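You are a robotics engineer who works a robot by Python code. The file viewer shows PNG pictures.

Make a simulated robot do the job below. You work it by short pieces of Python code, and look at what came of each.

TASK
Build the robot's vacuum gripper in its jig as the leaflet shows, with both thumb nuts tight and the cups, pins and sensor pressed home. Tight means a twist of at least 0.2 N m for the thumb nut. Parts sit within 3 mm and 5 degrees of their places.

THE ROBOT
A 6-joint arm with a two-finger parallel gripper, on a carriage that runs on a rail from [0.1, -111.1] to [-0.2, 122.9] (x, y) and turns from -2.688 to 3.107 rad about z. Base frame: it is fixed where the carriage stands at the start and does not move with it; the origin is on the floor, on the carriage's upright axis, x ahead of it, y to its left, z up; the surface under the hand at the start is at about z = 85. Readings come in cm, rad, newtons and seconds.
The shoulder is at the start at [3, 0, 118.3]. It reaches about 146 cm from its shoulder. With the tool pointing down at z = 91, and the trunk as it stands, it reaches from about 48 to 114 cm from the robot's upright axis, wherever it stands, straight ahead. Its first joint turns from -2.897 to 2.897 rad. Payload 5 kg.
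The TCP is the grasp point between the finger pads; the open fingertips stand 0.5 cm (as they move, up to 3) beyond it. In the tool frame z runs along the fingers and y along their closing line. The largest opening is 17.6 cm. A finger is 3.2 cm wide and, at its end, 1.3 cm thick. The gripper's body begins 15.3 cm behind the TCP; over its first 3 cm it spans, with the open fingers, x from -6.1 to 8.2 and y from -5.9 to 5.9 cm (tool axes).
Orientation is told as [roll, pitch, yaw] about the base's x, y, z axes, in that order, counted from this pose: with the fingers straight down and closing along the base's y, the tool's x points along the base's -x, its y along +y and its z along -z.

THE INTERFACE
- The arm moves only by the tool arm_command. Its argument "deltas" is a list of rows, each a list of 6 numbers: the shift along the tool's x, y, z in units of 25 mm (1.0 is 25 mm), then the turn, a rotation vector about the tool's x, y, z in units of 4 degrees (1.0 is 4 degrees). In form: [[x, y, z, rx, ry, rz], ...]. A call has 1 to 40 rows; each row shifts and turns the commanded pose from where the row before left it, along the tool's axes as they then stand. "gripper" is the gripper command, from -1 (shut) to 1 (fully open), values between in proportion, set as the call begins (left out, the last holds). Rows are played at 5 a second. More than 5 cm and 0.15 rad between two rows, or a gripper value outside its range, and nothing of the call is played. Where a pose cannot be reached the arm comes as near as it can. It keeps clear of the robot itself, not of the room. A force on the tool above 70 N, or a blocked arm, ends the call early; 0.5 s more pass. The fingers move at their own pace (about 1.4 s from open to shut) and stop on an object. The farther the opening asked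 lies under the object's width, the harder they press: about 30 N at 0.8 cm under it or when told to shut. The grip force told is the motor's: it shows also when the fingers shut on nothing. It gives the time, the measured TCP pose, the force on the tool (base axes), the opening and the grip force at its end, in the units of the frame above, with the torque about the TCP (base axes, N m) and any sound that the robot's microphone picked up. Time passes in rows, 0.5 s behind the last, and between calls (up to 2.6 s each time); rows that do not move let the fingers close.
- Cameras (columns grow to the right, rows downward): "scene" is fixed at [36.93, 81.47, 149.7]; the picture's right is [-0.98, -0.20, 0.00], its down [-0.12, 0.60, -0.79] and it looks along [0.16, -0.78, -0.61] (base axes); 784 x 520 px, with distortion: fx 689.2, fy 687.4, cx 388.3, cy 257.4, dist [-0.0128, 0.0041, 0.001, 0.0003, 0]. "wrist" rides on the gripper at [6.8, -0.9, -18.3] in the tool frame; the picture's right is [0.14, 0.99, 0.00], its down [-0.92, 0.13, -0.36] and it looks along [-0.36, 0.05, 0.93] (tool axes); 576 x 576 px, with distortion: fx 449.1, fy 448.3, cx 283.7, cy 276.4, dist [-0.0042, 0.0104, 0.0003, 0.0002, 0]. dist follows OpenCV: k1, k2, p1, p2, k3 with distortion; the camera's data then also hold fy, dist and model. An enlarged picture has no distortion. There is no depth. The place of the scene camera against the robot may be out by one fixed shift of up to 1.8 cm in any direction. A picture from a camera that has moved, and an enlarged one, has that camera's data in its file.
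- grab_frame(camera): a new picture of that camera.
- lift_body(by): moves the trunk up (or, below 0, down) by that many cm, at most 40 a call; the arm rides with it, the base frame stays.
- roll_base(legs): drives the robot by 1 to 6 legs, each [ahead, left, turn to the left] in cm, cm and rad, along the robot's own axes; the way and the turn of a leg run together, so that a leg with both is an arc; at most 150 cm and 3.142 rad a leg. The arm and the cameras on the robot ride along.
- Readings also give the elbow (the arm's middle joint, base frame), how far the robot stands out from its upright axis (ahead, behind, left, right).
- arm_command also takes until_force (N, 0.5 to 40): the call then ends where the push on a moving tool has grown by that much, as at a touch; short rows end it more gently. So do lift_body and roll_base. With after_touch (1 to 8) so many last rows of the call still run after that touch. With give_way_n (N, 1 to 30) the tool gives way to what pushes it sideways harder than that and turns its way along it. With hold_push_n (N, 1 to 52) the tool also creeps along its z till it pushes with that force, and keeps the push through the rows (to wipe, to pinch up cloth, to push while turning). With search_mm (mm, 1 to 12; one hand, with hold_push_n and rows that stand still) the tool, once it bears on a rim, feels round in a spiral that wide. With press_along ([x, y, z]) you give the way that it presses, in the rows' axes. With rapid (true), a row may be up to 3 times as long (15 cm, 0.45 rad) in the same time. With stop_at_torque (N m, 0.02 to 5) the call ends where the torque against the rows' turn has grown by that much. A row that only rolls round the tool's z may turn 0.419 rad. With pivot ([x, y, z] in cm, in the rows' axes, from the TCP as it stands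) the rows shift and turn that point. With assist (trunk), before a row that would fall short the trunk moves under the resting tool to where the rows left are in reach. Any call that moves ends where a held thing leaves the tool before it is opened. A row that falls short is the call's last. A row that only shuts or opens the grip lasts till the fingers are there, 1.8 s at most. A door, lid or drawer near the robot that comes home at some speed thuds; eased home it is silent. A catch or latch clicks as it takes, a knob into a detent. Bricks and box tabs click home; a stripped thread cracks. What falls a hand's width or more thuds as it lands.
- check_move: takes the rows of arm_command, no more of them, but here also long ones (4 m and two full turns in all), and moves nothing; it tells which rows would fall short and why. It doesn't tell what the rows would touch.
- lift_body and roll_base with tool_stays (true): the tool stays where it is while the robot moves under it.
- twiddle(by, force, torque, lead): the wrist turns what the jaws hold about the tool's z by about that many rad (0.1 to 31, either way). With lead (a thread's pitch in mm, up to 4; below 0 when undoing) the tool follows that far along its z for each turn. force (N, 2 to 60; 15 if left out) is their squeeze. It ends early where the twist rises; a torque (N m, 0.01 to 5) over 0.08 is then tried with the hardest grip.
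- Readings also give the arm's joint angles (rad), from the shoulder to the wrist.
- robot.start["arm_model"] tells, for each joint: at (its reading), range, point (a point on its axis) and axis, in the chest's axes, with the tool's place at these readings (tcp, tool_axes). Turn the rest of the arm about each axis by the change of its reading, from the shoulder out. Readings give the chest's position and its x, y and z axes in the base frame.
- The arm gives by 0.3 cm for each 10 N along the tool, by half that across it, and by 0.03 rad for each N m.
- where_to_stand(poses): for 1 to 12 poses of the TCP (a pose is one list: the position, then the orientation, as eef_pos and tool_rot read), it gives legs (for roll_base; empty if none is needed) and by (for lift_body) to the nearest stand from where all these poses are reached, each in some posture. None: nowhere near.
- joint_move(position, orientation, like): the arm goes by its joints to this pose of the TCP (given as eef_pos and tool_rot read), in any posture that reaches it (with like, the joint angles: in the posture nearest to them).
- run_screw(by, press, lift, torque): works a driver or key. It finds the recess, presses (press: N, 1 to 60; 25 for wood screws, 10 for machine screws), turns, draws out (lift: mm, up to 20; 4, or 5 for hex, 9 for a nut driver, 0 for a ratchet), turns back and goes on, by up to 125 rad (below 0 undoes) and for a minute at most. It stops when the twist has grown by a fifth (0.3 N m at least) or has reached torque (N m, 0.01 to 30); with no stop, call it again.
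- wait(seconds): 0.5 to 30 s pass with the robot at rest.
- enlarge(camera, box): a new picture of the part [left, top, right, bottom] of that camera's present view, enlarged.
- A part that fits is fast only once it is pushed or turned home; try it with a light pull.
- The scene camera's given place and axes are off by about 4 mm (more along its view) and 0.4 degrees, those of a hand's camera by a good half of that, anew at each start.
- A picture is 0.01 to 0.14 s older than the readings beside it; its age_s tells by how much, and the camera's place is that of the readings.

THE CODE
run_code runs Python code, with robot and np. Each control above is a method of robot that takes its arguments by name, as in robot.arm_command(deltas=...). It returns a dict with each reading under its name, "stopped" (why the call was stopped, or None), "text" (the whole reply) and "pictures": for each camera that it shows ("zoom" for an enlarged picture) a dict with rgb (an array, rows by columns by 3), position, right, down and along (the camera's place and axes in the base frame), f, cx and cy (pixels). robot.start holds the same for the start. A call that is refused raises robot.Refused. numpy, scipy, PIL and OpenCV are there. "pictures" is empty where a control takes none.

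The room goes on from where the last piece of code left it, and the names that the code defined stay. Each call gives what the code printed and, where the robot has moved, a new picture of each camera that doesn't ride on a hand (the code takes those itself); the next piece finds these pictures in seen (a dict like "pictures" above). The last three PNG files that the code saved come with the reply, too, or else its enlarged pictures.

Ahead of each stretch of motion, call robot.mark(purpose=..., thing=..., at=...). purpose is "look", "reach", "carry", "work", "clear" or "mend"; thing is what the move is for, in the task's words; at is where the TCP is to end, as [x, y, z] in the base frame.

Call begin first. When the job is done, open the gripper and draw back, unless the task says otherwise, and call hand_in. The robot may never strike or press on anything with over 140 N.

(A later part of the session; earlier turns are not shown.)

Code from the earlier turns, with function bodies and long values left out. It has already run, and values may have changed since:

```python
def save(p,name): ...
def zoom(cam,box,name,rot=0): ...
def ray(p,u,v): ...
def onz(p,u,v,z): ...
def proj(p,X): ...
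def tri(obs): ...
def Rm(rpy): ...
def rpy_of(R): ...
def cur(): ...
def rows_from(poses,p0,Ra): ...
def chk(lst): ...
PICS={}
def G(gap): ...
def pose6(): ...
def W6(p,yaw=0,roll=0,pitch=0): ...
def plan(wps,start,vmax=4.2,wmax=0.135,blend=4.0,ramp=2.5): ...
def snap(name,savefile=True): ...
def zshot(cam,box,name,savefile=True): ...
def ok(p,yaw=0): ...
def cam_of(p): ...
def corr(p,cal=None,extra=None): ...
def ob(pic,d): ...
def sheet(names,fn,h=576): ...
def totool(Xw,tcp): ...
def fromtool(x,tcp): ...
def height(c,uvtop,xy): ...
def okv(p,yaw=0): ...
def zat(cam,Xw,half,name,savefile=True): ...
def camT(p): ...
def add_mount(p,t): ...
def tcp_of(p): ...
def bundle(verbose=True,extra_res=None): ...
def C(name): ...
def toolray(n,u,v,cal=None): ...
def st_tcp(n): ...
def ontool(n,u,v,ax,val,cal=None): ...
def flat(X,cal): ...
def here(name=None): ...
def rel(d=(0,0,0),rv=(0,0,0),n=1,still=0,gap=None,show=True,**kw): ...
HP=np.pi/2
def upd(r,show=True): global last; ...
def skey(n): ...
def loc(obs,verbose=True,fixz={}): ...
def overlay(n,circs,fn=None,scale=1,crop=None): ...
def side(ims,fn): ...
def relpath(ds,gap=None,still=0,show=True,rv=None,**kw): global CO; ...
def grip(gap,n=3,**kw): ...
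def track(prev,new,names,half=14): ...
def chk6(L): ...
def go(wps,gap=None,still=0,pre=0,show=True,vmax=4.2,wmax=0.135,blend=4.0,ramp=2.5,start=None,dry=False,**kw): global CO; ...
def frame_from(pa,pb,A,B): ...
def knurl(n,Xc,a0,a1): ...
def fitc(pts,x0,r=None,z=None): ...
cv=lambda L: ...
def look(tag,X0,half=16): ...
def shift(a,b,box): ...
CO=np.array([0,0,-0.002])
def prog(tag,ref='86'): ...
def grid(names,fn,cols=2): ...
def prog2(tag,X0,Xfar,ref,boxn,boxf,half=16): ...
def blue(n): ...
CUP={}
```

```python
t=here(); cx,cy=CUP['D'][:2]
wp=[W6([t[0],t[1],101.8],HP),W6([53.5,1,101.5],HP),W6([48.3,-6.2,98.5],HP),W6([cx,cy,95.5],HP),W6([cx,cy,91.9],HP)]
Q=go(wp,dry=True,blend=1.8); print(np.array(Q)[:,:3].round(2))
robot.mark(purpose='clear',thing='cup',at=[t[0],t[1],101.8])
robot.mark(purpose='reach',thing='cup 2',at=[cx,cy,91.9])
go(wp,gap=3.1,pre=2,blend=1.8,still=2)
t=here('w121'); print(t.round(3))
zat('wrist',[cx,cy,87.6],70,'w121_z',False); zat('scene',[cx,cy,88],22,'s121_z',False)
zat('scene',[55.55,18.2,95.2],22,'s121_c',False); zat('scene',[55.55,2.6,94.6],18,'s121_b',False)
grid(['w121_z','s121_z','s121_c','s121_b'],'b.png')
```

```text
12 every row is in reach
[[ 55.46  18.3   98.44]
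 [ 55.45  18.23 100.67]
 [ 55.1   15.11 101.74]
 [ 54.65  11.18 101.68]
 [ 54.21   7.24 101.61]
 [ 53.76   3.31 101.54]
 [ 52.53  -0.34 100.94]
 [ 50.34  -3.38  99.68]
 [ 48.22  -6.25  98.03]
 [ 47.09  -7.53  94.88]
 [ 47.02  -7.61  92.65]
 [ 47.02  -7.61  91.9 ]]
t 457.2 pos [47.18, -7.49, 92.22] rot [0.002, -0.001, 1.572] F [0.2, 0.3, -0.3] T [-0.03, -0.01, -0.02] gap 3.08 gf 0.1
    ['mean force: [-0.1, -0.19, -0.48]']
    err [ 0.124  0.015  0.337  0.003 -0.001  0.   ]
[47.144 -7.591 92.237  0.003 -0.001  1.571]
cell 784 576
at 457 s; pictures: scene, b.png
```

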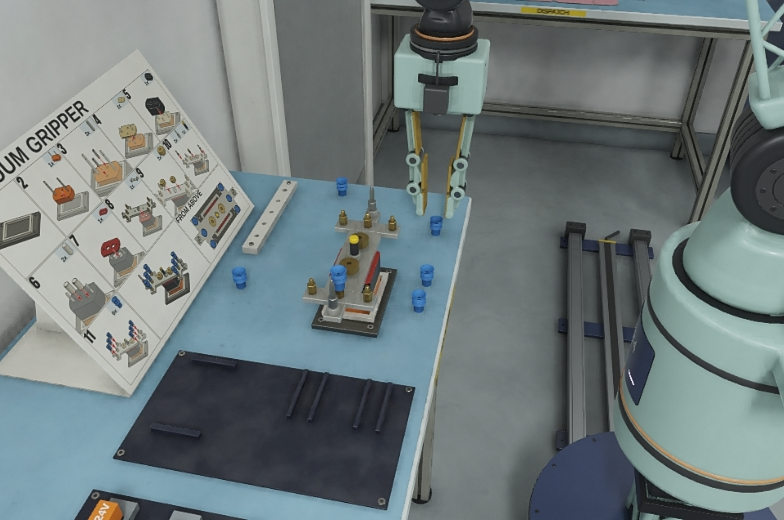

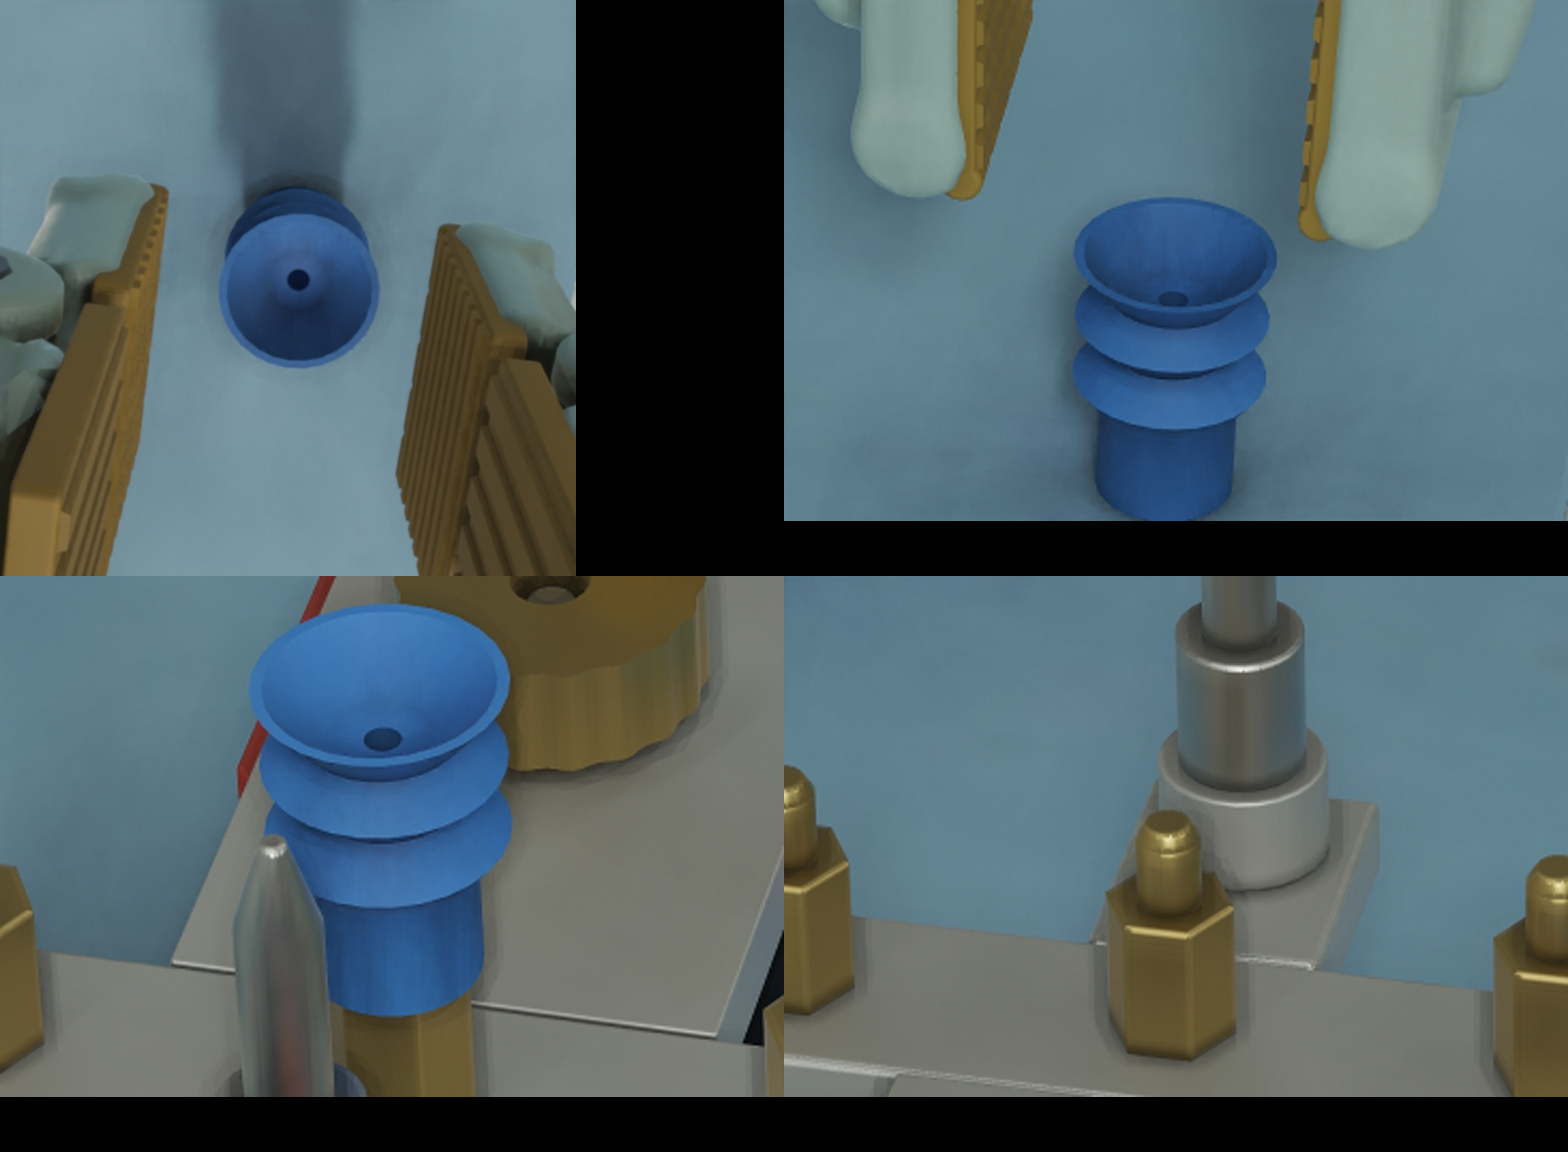

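```python
b2=onz(C('s121_b'),1168-784,823-576,94.79); print('B2',b2.round(3))
def pickcup(pic,uv,tag,k=(0.5,0.5)):
    t=here(); X=ontool(pic,*uv,2,t[2]-88.06); d=Rm(t[3:])@np.array([X[0],X[1]-0.02,0]); print('cup tool',X.round(3),'d',d.round(3))
    assert np.abs(d).max()<0.5
    robot.mark(purpose='reach',thing='cup',at=[float(t[0]+d[0]),float(t[1]+d[1]),89.0])
    dz=t[2]-89.1
    relpath([(d[0]*k[0],d[1]*k[1],-0.25*dz),(0,0,-0.4*dz),(0,0,-0.25*dz),(0,0,-0.1*dz)],gap=2.75,still=1)
    grip(-1,3)
    t=here('w'+tag); print(t.round(3))
    zat('wrist',[t[0],t[1],87.9],70,'w%s_z'%tag,False); zat('scene',[t[0],t[1],87],22,'s%s_z'%tag,False)
    grid(['w%s_z'%tag,'s%s_z'%tag],'b.png'); return t
t=pickcup('w121_z',(299,290.5),'122')
```

```text
B2 [55.592  2.677 94.79 ]
cup tool [0.047 0.196 4.177] d [-0.176 -0.047  0.   ]
t 458.4 pos [46.85, -7.37, 88.97] rot [0.004, -0.001, 1.572] F [1.0, 0.6, 0.0] T [-0.01, 0.04, 0.01] gap 2.72 gf 0.0
t 459.5 pos [46.84, -7.37, 88.98] rot [0.004, -0.001, 1.572] F [0.0, 0.2, 0.5] T [0.0, -0.01, -0.03] gap 1.87 gf 29.4
    ['mean force: [0.03, 0.13, 0.33]']
[46.816 -7.441 88.983  0.004 -0.001  1.571]
cell 784 576
at 460 s; pictures: scene, b.png
```

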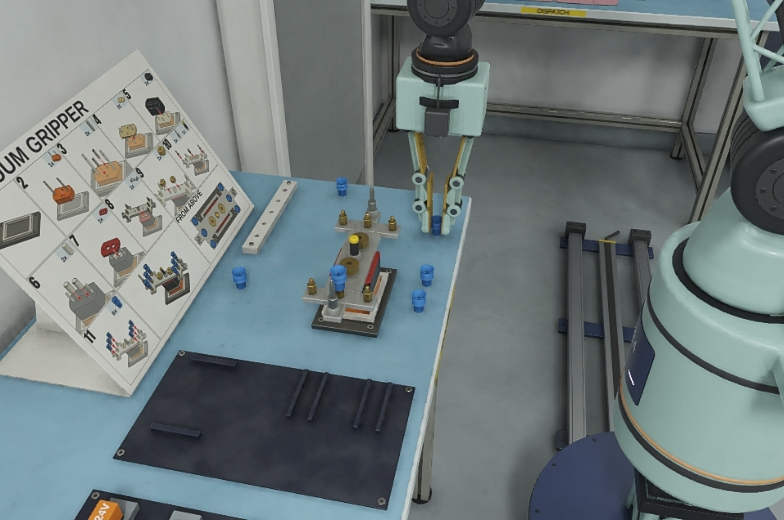

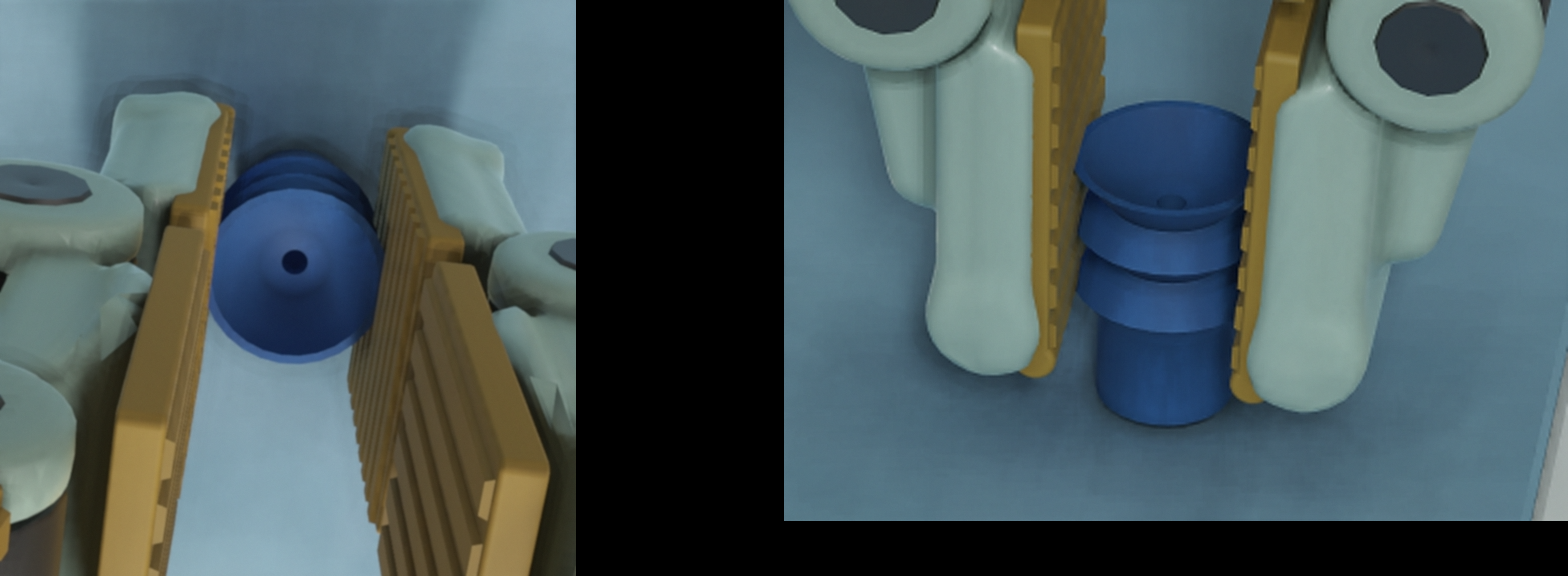

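```python
ct=ontool('w122_z',295,275.5,2,t[2]-88.06); print(ct.round(3))
tx,ty=b2[0]-0.02,b2[1]+ct[0]
robot.mark(purpose='carry',thing='cup 2',at=[tx,ty,98.8])
wp=[W6([t[0],t[1],94],HP),W6([50.5,-1.5,100.3],HP),W6([53,2.5,101.3],HP),W6([tx,ty,101.0],HP),W6([tx,ty,98.75],HP)]
Q=go(wp,dry=True,blend=1.8); print(np.array(Q)[:,:3].round(2))
go(wp,blend=1.8,still=2)
t=here('w123'); print(t.round(3))
zat('scene',[55.6,2.68,95.0],18,'s123_z',False); zat('wrist',[55.6,2.68,95.0],130,'w123_z',False); zat('scene',[51.95,18.2,94.2],16,'s123_m',False)
grid(['s123_z','w123_z'],'b.png')
```

```text
[0.139 0.016 0.923]
9 every row is in reach
[[ 46.82  -7.44  89.65]
 [ 46.82  -7.44  91.66]
 [ 47.29  -6.67  94.76]
 [ 48.74  -4.34  97.29]
 [ 50.23  -1.93  99.74]
 [ 52.1    1.06 100.94]
 [ 54.76   2.72 101.05]
 [ 55.57   2.82  99.42]
 [ 55.57   2.82  98.75]]
t 461.9 pos [55.87, 2.64, 98.47] rot [0.002, -0.001, 1.572] F [0.2, 0.4, 0.1] T [-0.01, 0.01, 0.01] gap 1.87 gf 29.7
    ['mean force: [-0.32, 0.0, -0.66]']
    err [ 0.249 -0.208 -0.214  0.003 -0.001  0.   ]
[55.821  2.608 98.536  0.003 -0.001  1.571]
cell 784 576
at 462 s; pictures: scene, b.png
```

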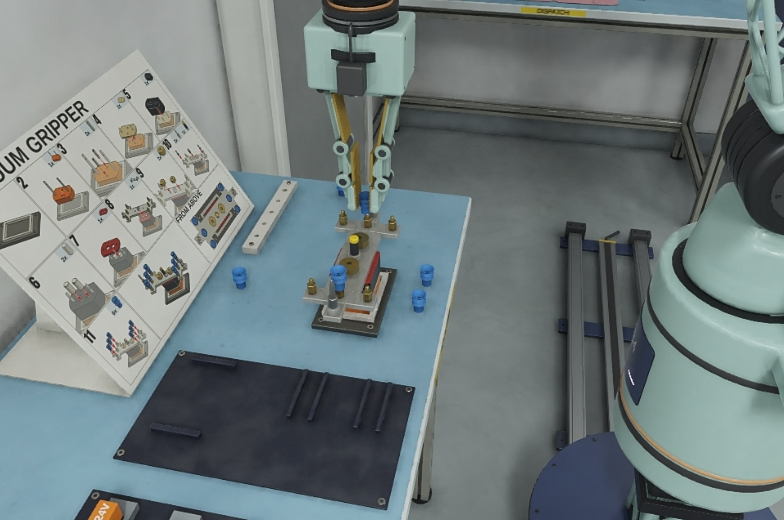

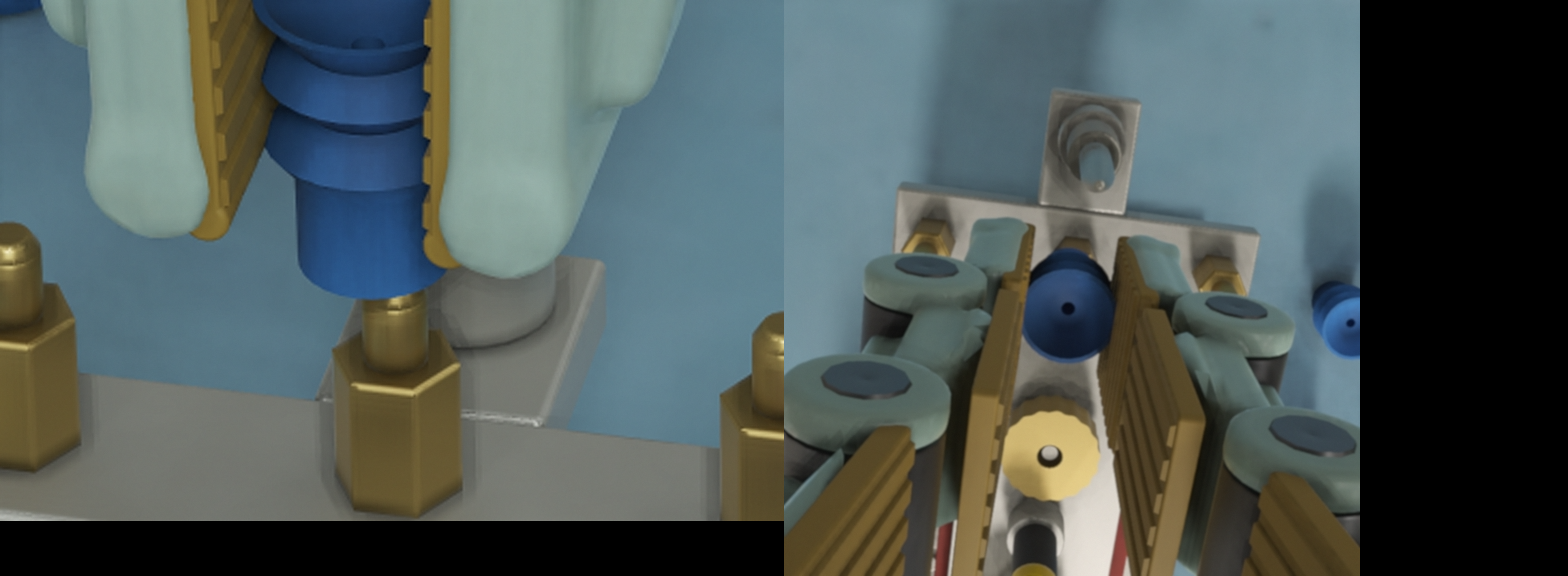

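```python
def barbw(n,zt,unut,upin,ucup,cz=0.93):
    a=ontool(n,unut[0]-784,unut[1],2,zt-94.03); b=ontool(n,upin[0]-784,upin[1],2,zt-97.47); bw=a+(b-a)*4.9/7.9
    cu=ontool(n,ucup[0]-784,ucup[1],2,cz); d=Rm(CO)@np.r_[(bw-cu)[:2],0]
    print(n,'len',np.linalg.norm((a-b)[:2]).round(3),'barb',bw[:2].round(3),'cup',cu[:2].round(3),'move',d[:2].round(3))
barbw('w123_z',98.5,(1049.5,457),(1100.5,185),(1067.5,315))
for z in (94.8,94.9,95.0): print(z,fitc({'s123_z':[(300,265),(315,283),(340,294),(375,299),(410,295),(435,285)]},[55.6,2.6,z,0.7],r=0.693,z=z))
```

```text
w123_z len 7.781 barb [-0.096  0.274] cup [0.147 0.001] move [-0.274  0.243]
94.8 (array([55.827,  2.353, 94.8  ,  0.694]), 0.012358195697007024)
94.9 (array([55.791,  2.496, 94.9  ,  0.694]), 0.011764727979898582)
95.0 (array([55.755,  2.639, 95.   ,  0.694]), 0.011173851194487883)
at 462 s; pictures: none, as the robot has not moved
```

```python
relpath([(-0.17,0.15,0.02)],still=2)
t=here('w124'); print(t.round(3))
zat('scene',[55.6,2.68,95.0],18,'s124_z',False); zat('wrist',[55.6,2.68,95.0],130,'w124_z',False)
print('finger',shift('s123_z','s124_z',(70,100,240,260)))
grid(['s124_z','w124_z'],'b.png')
```

```text
t 462.5 pos [55.59, 2.8, 98.67] rot [0.002, -0.001, 1.572] F [-0.4, 0.3, 0.1] T [0.01, 0.0, 0.01] gap 1.87 gf 30.0
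    ['mean force: [-0.7, 0.25, -0.53]']
[55.554  2.748 98.655  0.003 -0.001  1.57 ]
finger (24, 11, 1.0)
cell 784 576
at 463 s; pictures: scene, b.png
```

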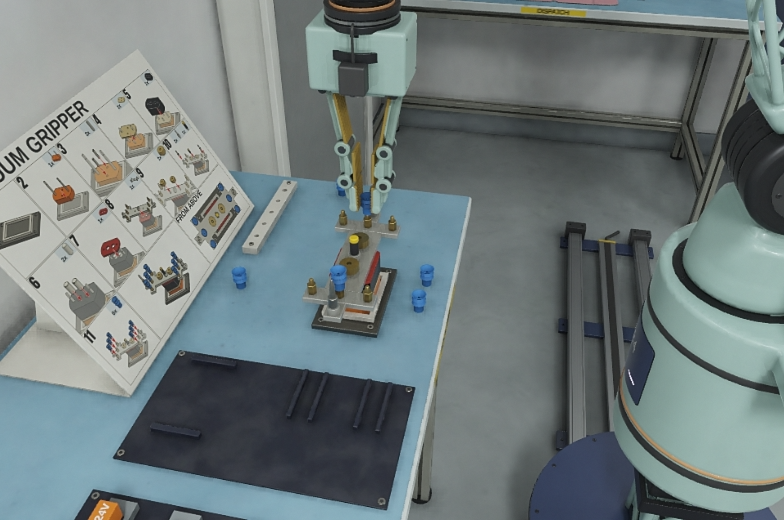

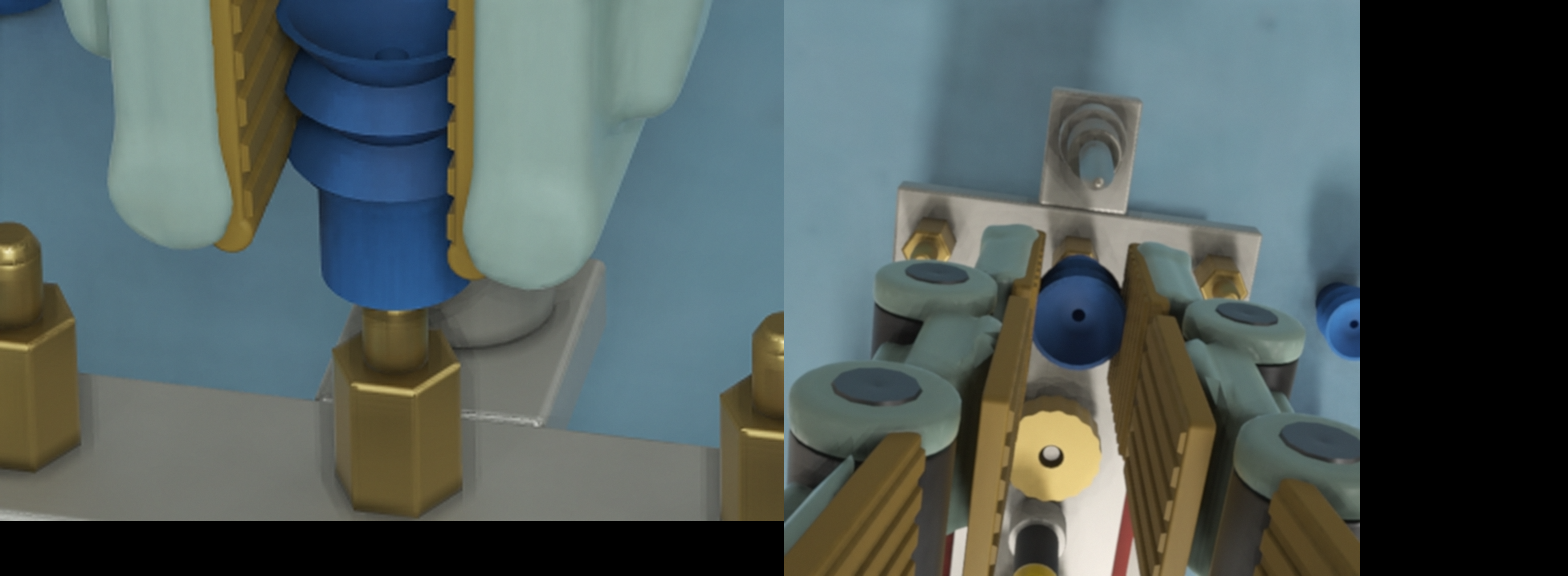

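```python
barbw('w124_z',98.58,(1051,457),(1099.5,183),(1077.5,321.5))
for z in (94.85,94.95,95.05): print(z,fitc({'s124_z':[(u+24,v+11) for u,v in [(300,265),(315,283),(340,294),(375,299),(410,295),(435,285)]]},[55.6,2.6,z,0.7],r=0.693,z=z))
robot.mark(purpose='work',thing='cup 2',at=[55.57,2.8,97.65])
relpath([(0,0.02,-0.1)]+[(0,0,-0.13)]*5,still=2,until_force=4)
t=here('w125'); print(t.round(3))
prog2('125',[55.6,2.68,95.0],[51.95,18.2,94.2],'123',(330,430,480,518),(300,150,480,480),half=18)
print('finger',shift('s124_z','s125_z',(100,100,260,260)),'cup',shift('s124_z','s125_z',(320,60,440,200)))
```

```text
w124_z len 7.785 barb [0.025 0.029] cup [ 0.15 -0.01] move [-0.039  0.125]
94.85 (array([55.558,  2.551, 94.85 ,  0.694]), 0.01157640838850671)
94.95 (array([55.522,  2.694, 94.95 ,  0.694]), 0.011017935834874315)
95.05 (array([55.487,  2.836, 95.05 ,  0.693]), 0.010461873853116588)
t 464.1 pos [55.43, 2.85, 98.22] rot [0.004, 0.001, 1.572] F [-0.7, -1.1, -0.3] T [-0.05, 0.01, -0.02] gap 1.87 gf 29.7
    ["stopped in row 6: the force on the tool changed by as much as was asked; the commanded pose now lies on the row's line, as far along as the tool got"]
[55.475  2.825 98.268  0.005  0.     1.571]
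near (2, 0, 0.99) far (-1, 1, 0.99)
cell 784 521
finger (-2, 34, 1.0) cup (-2, 34, 0.98)
at 464 s; pictures: scene, b.png
```

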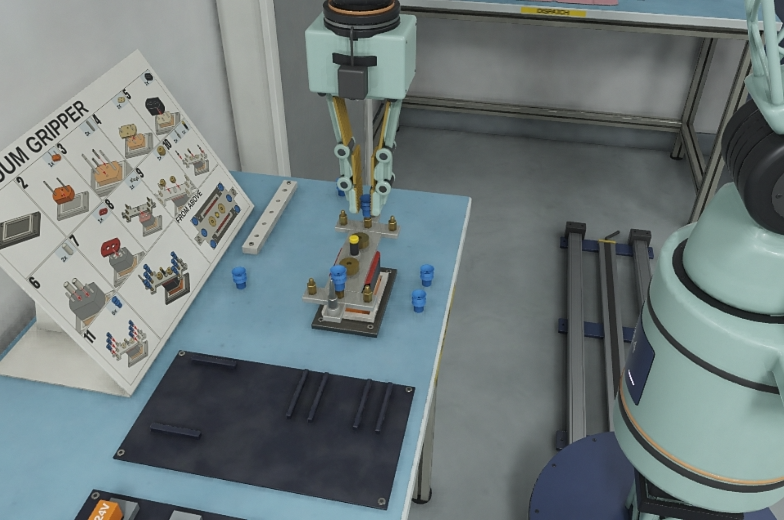

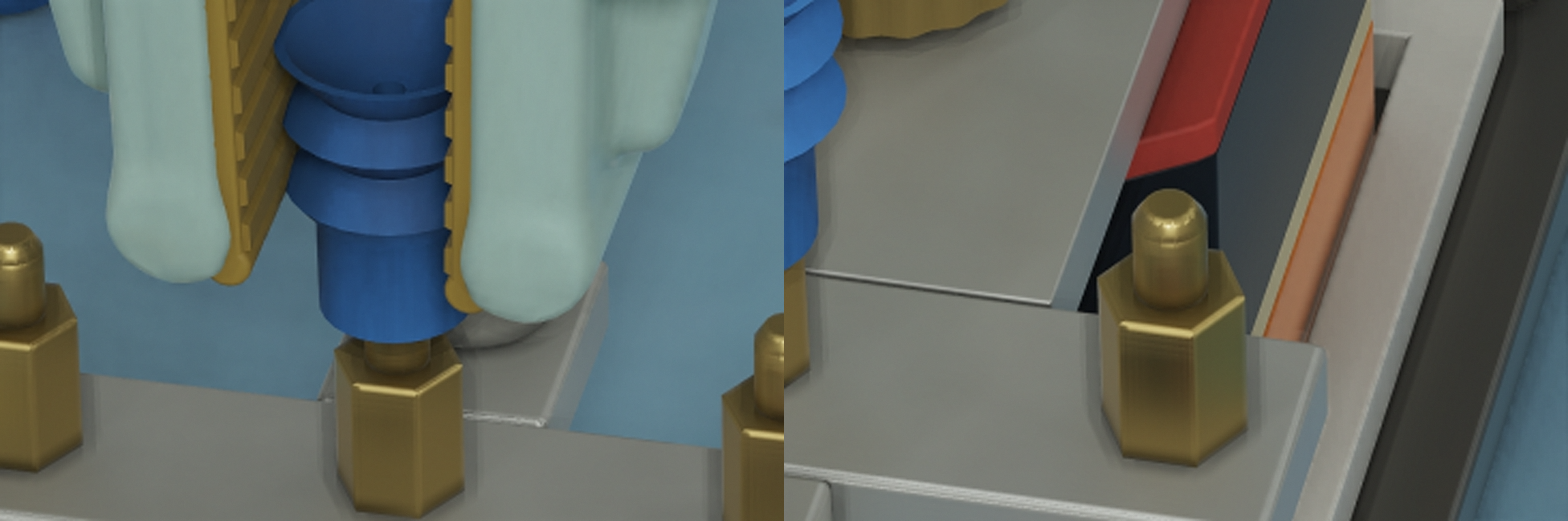

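```python
relpath([(0.003,0.014,-0.125)]*8,still=2)
prog2('126',[55.6,2.68,95.0],[51.95,18.2,94.2],'123',(330,430,480,518),(300,150,480,480),half=18)
print('finger',shift('s125_z','s126_z',(100,130,260,290)),'cup',shift('s125_z','s126_z',(320,60,440,240)))
```

```text
t 466.2 pos [55.64, 2.84, 97.75] rot [0.005, 0.003, 1.57] F [-2.7, -4.9, 10.1] T [-0.15, 0.08, -0.01] gap 1.87 gf 29.7
    ['mean force: [-1.67, -4.55, 9.26]', 'heard: snap']
near (1, 1, 0.98) far (-1, 0, 0.99)
cell 784 521
finger (0, 61, 1.0) cup (0, 61, 0.98)
at 466 s; pictures: scene, b.png
```

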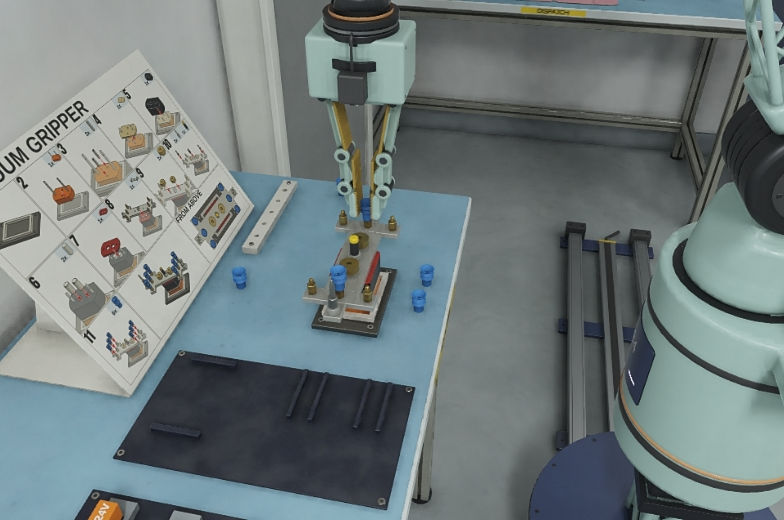

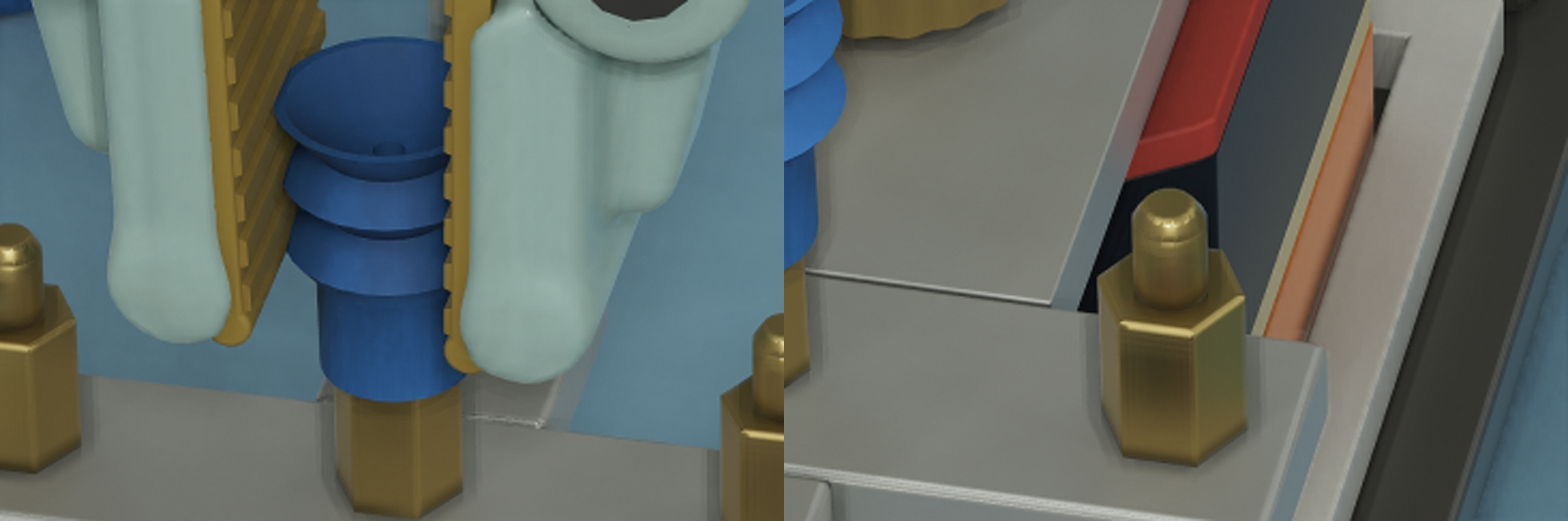

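```python
relpath([(-0.012,-0.035,0.175)]*3,still=2)
prog2('127',[55.6,2.68,95.0],[51.95,18.2,94.2],'123',(330,430,480,518),(300,150,480,480),half=18)
print('finger',shift('s126_z','s127_z',(100,190,260,350)),'cup',shift('s126_z','s127_z',(320,100,440,300)))
t=here(); cx,cy=CUP['C'][:2]
wp=[W6([t[0],t[1],102],HP),W6([58.5,-3,102],HP*0.7),W6([cx-0.5,cy+1,98],HP*0.12),W6([cx,cy,95],0),W6([cx,cy,91.9],0)]
Q=go(wp,dry=True,blend=1.8); print(np.array(Q)[:,[0,1,2,5]].round(2))
```

```text
t 467.3 pos [55.55, 2.73, 97.59] rot [0.003, -0.003, 1.571] F [0.3, 1.1, -4.6] T [0.08, -0.06, 0.01] gap 1.87 gf 29.2
    ['mean force: [-0.28, 1.1, -3.89]']
near (0, -2, 0.98) far (-2, 7, 0.99)
cell 784 521
finger (0, -6, 1.0) cup (0, -5, 0.99)
16 every row is in reach
[[ 55.57   2.76  98.42   1.57]
 [ 55.59   2.71 100.76   1.57]
 [ 56.32   1.28 102.     1.45]
 [ 57.13  -0.31 102.     1.32]
 [ 57.94  -1.91 101.99   1.19]
 [ 58.75  -3.54 101.76   1.06]
 [ 59.54  -5.23 101.25   0.93]
 [ 60.32  -6.92 100.68   0.8 ]
 [ 61.11  -8.62 100.1    0.67]
 [ 61.9  -10.31  99.53   0.54]
 [ 62.69 -12.    98.96   0.41]
 [ 63.47 -13.68  98.37   0.28]
 [ 64.09 -15.    97.23   0.15]
 [ 64.44 -15.71  95.02   0.02]
 [ 64.51 -15.84  92.68   0.  ]
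 [ 64.51 -15.84  91.9    0.  ]]
at 467 s; pictures: scene, b.png
```

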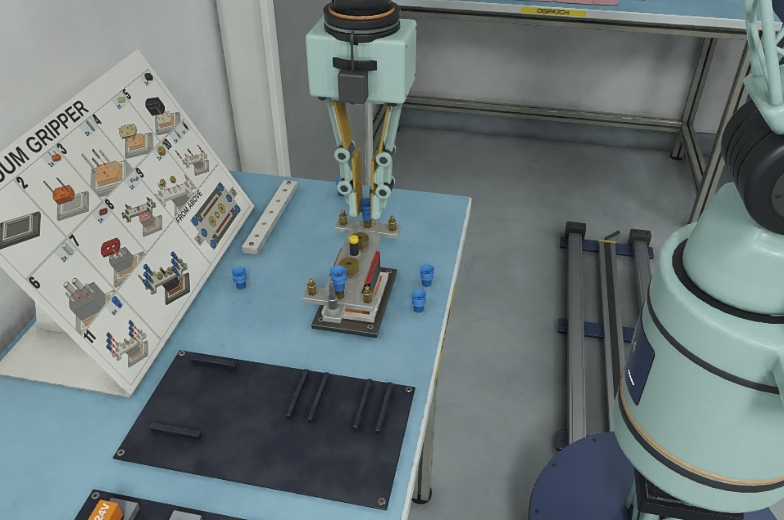

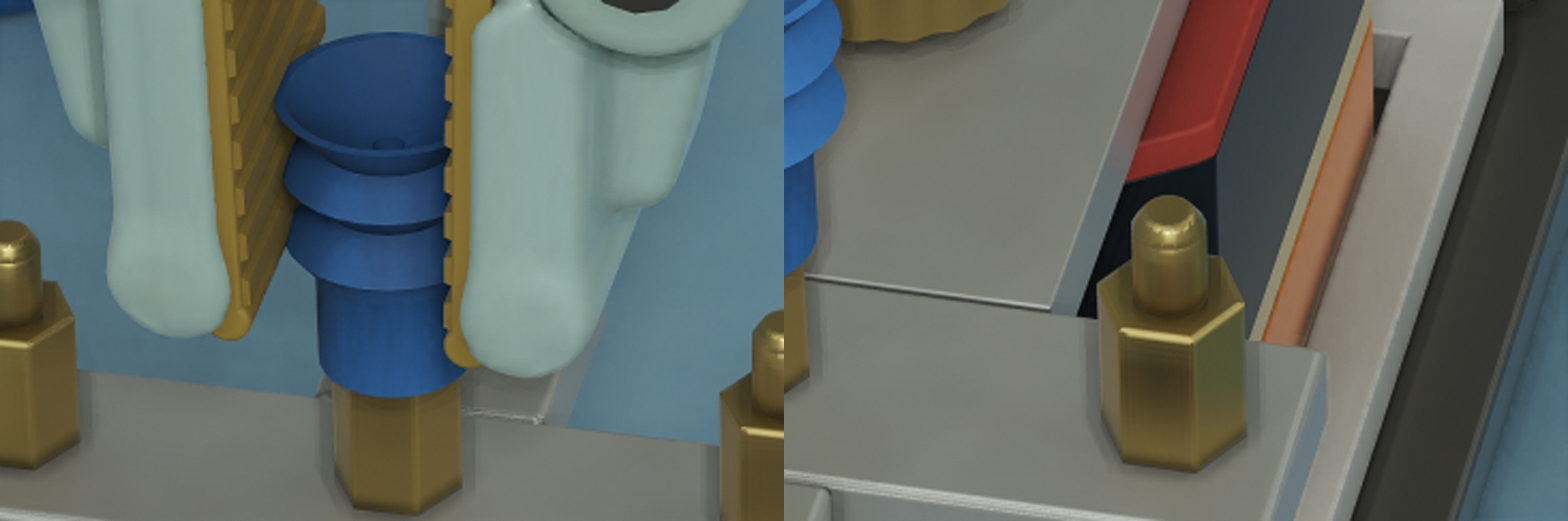

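```python
for k in ('w36','w102','w93','w69'): print(k,PICS[k]['tcp'].round(2))
grid(['w36','w102','w93','w69'],'b.png')
```

```text
w36 [ 50.99 -17.97  91.31   0.    -0.     1.57]
w102 [57.29 -7.88 93.07  0.   -0.    1.57]
w93 [74.01 -9.94 93.61 -0.    0.   -0.  ]
w69 [55.44  7.29 96.32 -0.   -0.   -1.57]
cell 576 576
at 467 s; pictures: b.png
```

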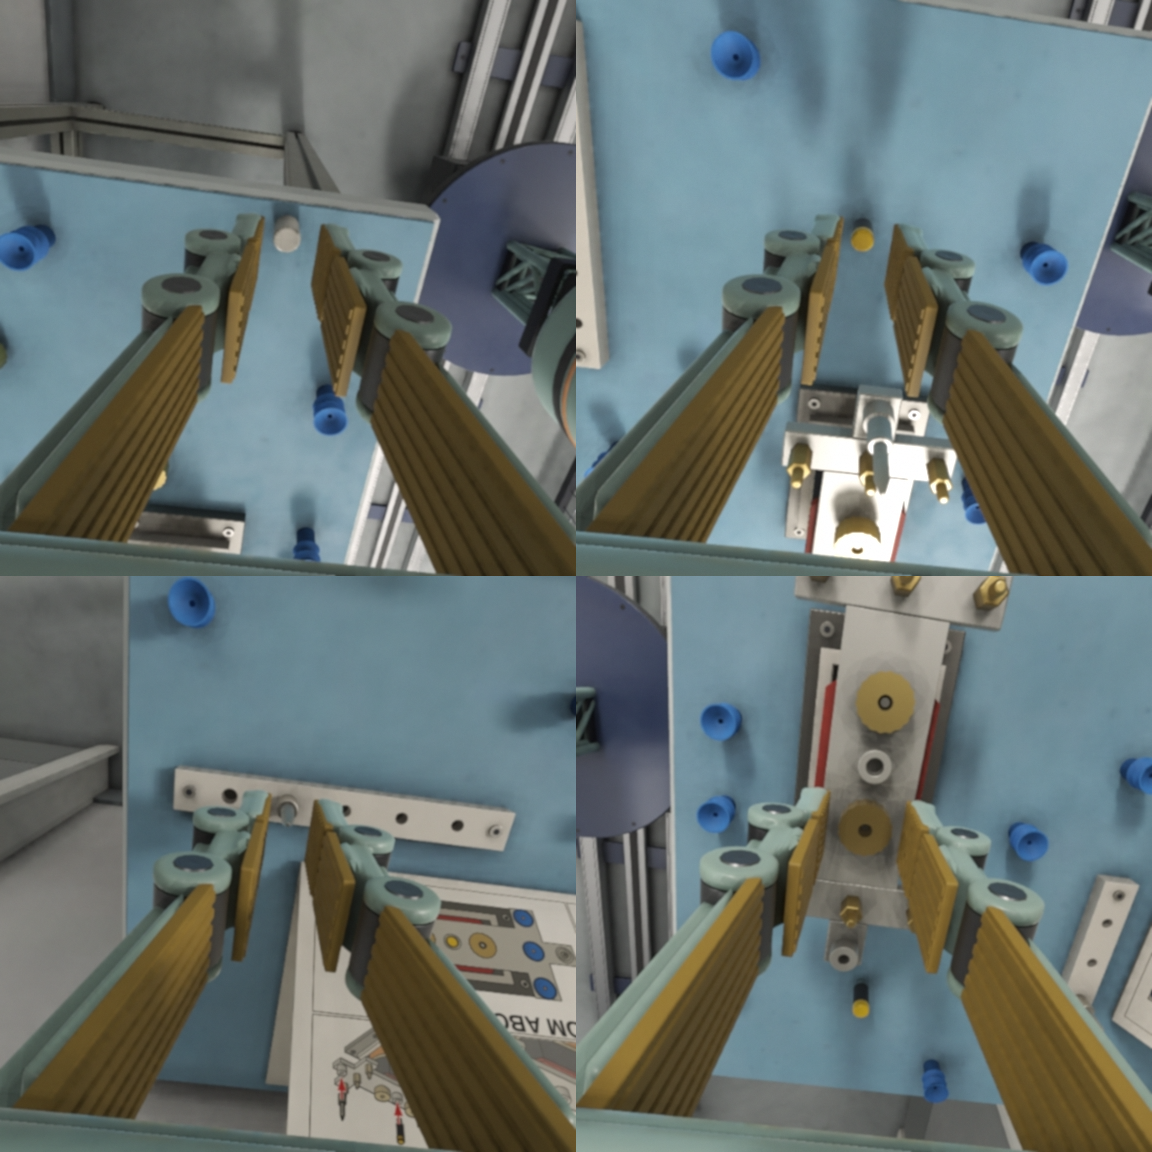

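```python
robot.mark(purpose='clear',thing='cup 2',at=[55.57,2.7,102])
robot.mark(purpose='reach',thing='cup 3',at=[cx,cy,91.9])
go(wp,gap=3.1,pre=2,blend=1.8,still=2)
t=here('w128'); print(t.round(3))
zat('wrist',[cx,cy,87.6],70,'w128_z',False); zat('scene',[cx,cy,88],22,'s128_z',False)
zat('scene',[55.55,2.6,95.2],22,'s128_c',False); zat('scene',[59.17,2.65,94.6],18,'s128_b',False)
grid(['w128_z','s128_z','s128_c','s128_b'],'b.png')
```

```text
t 472.6 pos [64.38, -15.8, 92.12] rot [-0.004, 0.005, 0.003] F [0.1, 0.1, -1.1] T [0.0, -0.02, 0.0] gap 3.03 gf 0.1
    ['mean force: [-0.14, -0.24, -0.81]']
    err [-0.109 -0.009  0.282 -0.002  0.004  0.002]
[ 64.4   -15.85   92.182  -0.002   0.004   0.002]
cell 784 576
at 473 s; pictures: scene, b.png
```

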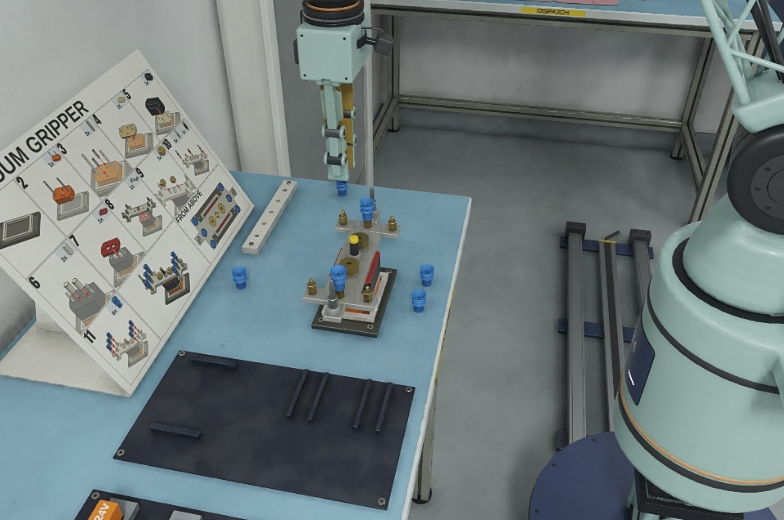

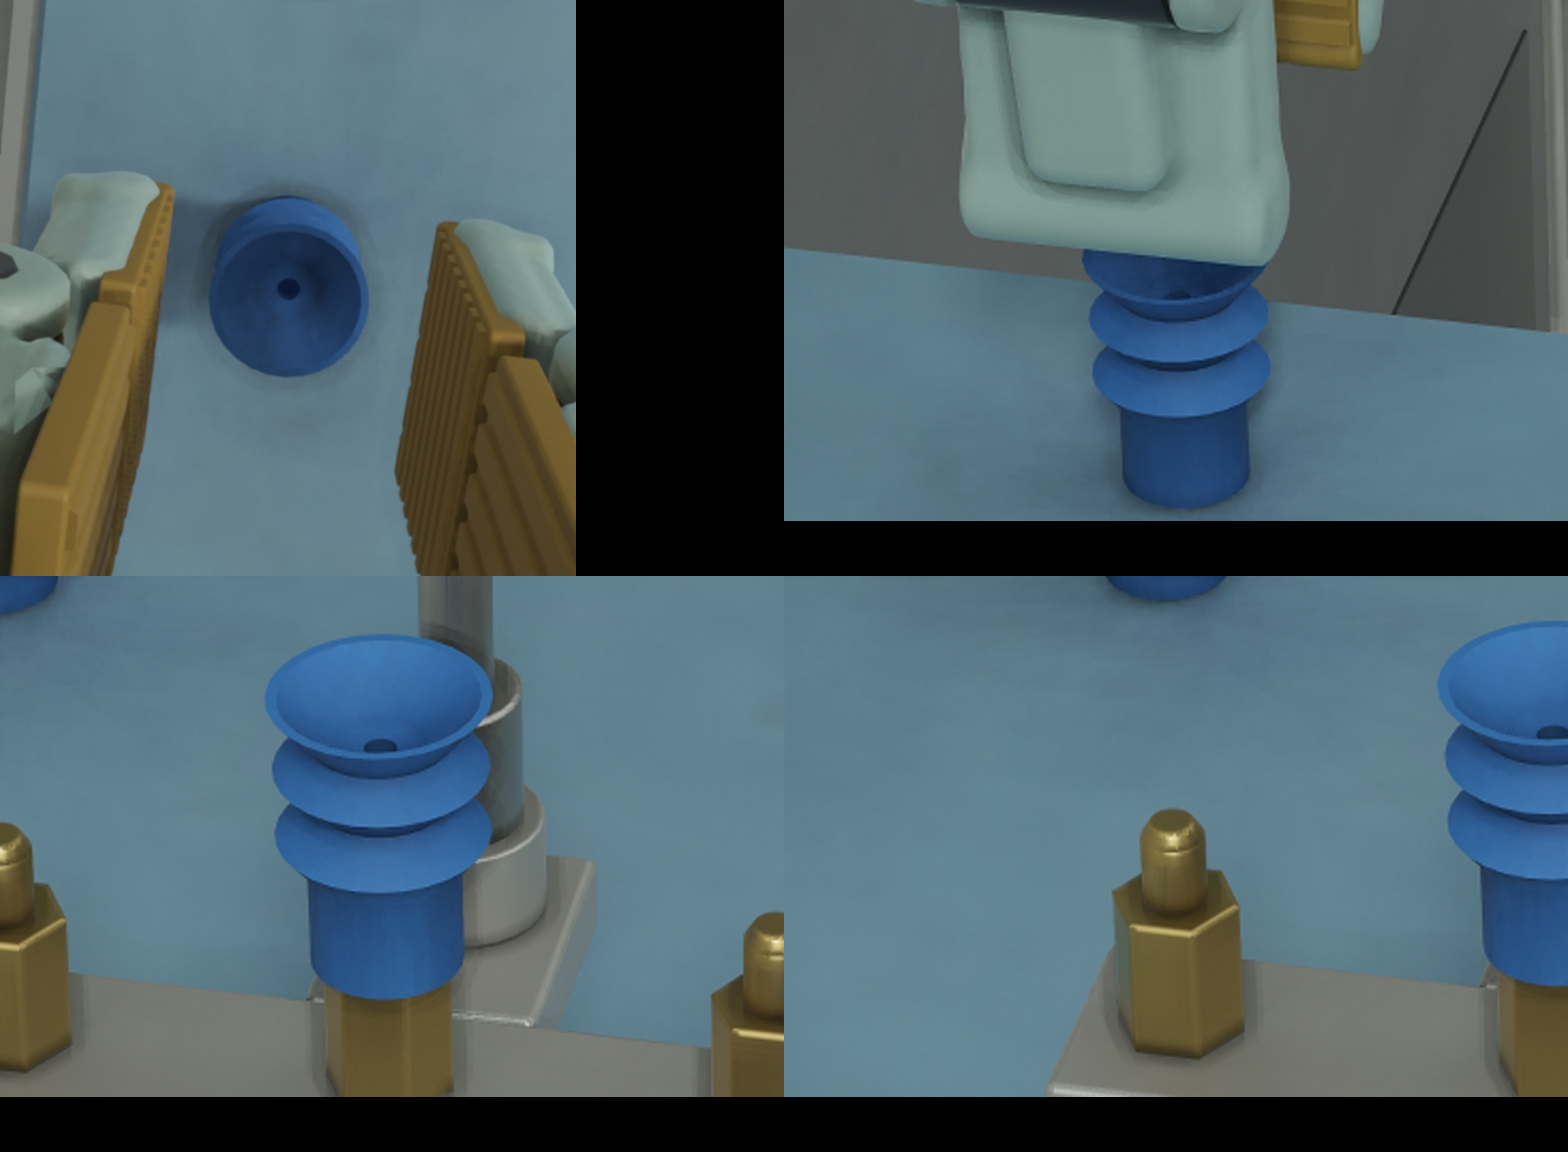

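```python
b1=onz(C('s128_b'),1172-784,821-576,94.79); print('B1',b1.round(3))
t=pickcup('w128_z',(289.5,300.5),'129')
```

```text
B1 [59.184  2.692 94.79 ]
cup tool [-0.114  0.075  4.122] d [ 0.114  0.055 -0.001]
t 473.6 pos [64.55, -15.88, 88.93] rot [-0.004, 0.005, 0.003] F [0.7, 0.5, -0.4] T [-0.01, -0.03, 0.03] gap 2.76 gf 0.0
t 474.8 pos [64.54, -15.87, 88.95] rot [-0.004, 0.005, 0.003] F [0.2, -0.1, -0.4] T [-0.01, -0.01, -0.02] gap 1.87 gf 29.7
    ['mean force: [-0.08, -0.08, -0.28]']
[ 64.535 -15.9    88.964  -0.002   0.004   0.002]
cell 784 576
at 475 s; pictures: scene, b.png
```

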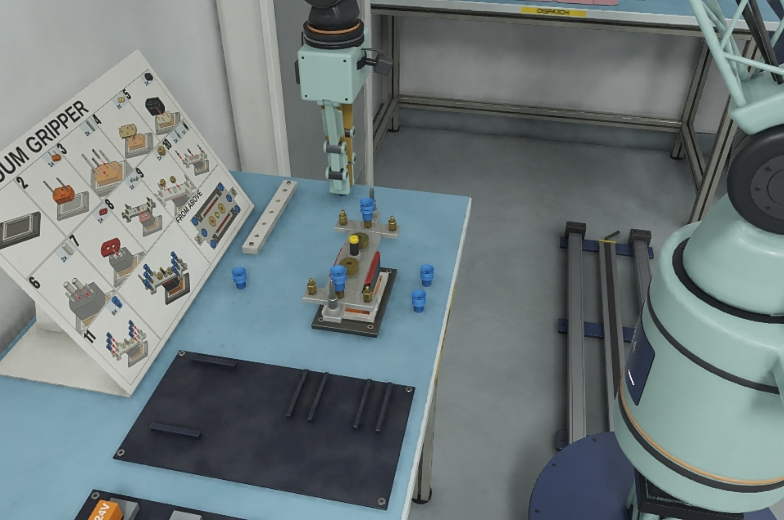

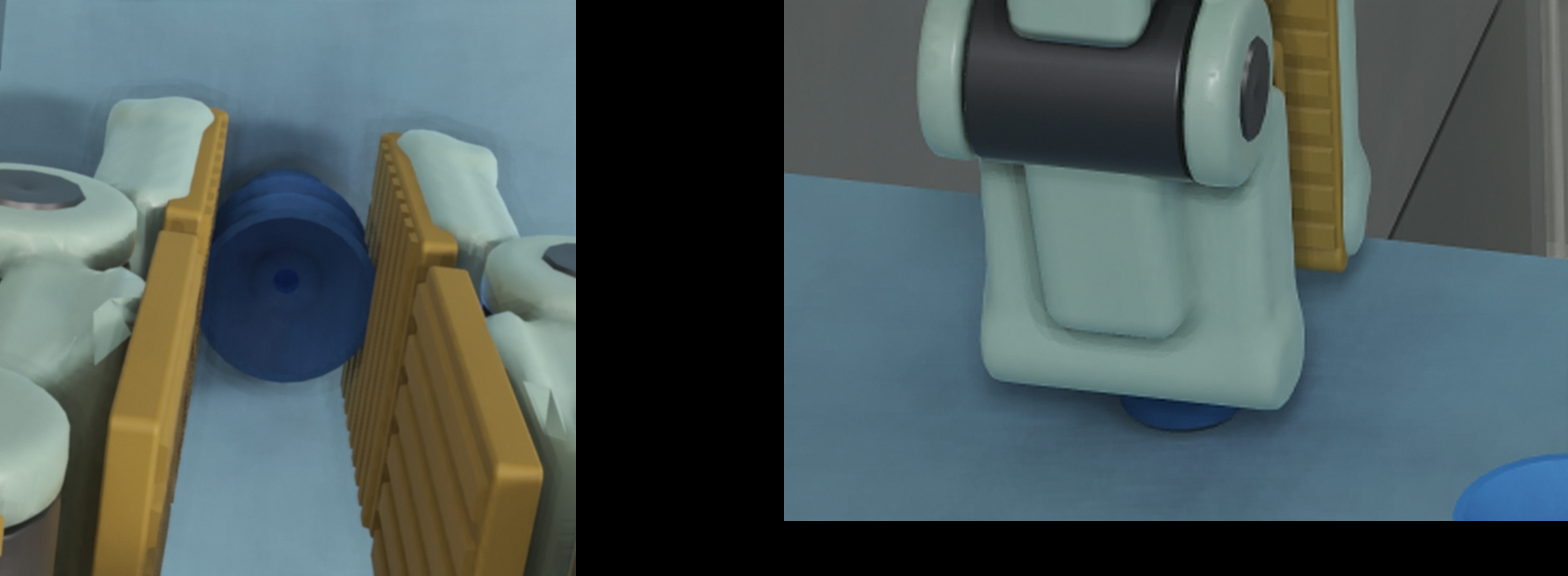

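```python
ct=ontool('w129_z',287,295,2,t[2]-88.06); print(ct.round(3))
tx,ty=b1[0]+ct[0]-0.03,b1[1]-ct[1]+0.05
robot.mark(purpose='carry',thing='cup 3',at=[tx,ty,98.9])
wp=[W6([t[0],t[1],94],0),W6([61,-3.5,100.7],0),W6([tx,ty,100.9],0),W6([tx,ty,98.9],0)]
go(wp,blend=1.8,still=2)
t=here('w130'); print(t.round(3))
zat('scene',[59.18,2.69,95.0],18,'s130_z',False); zat('wrist',[56.5,2.69,95.0],130,'w130_z',False); zat('scene',[51.95,18.2,94.2],16,'s130_m',False)
grid(['s130_z','w130_z'],'b.png')
```

```text
[-0.028  0.024  0.904]
t 477.1 pos [59.15, 2.79, 98.94] rot [-0.003, 0.005, 0.003] F [-0.2, 0.4, 0.2] T [0.01, 0.04, -0.02] gap 1.87 gf 30.0
    ['mean force: [0.12, 0.21, -0.16]']
    err [-0.013  0.025  0.071 -0.002  0.004  0.002]
[59.113  2.743 98.971 -0.002  0.004  0.002]
cell 784 576
at 477 s; pictures: scene, b.png
```

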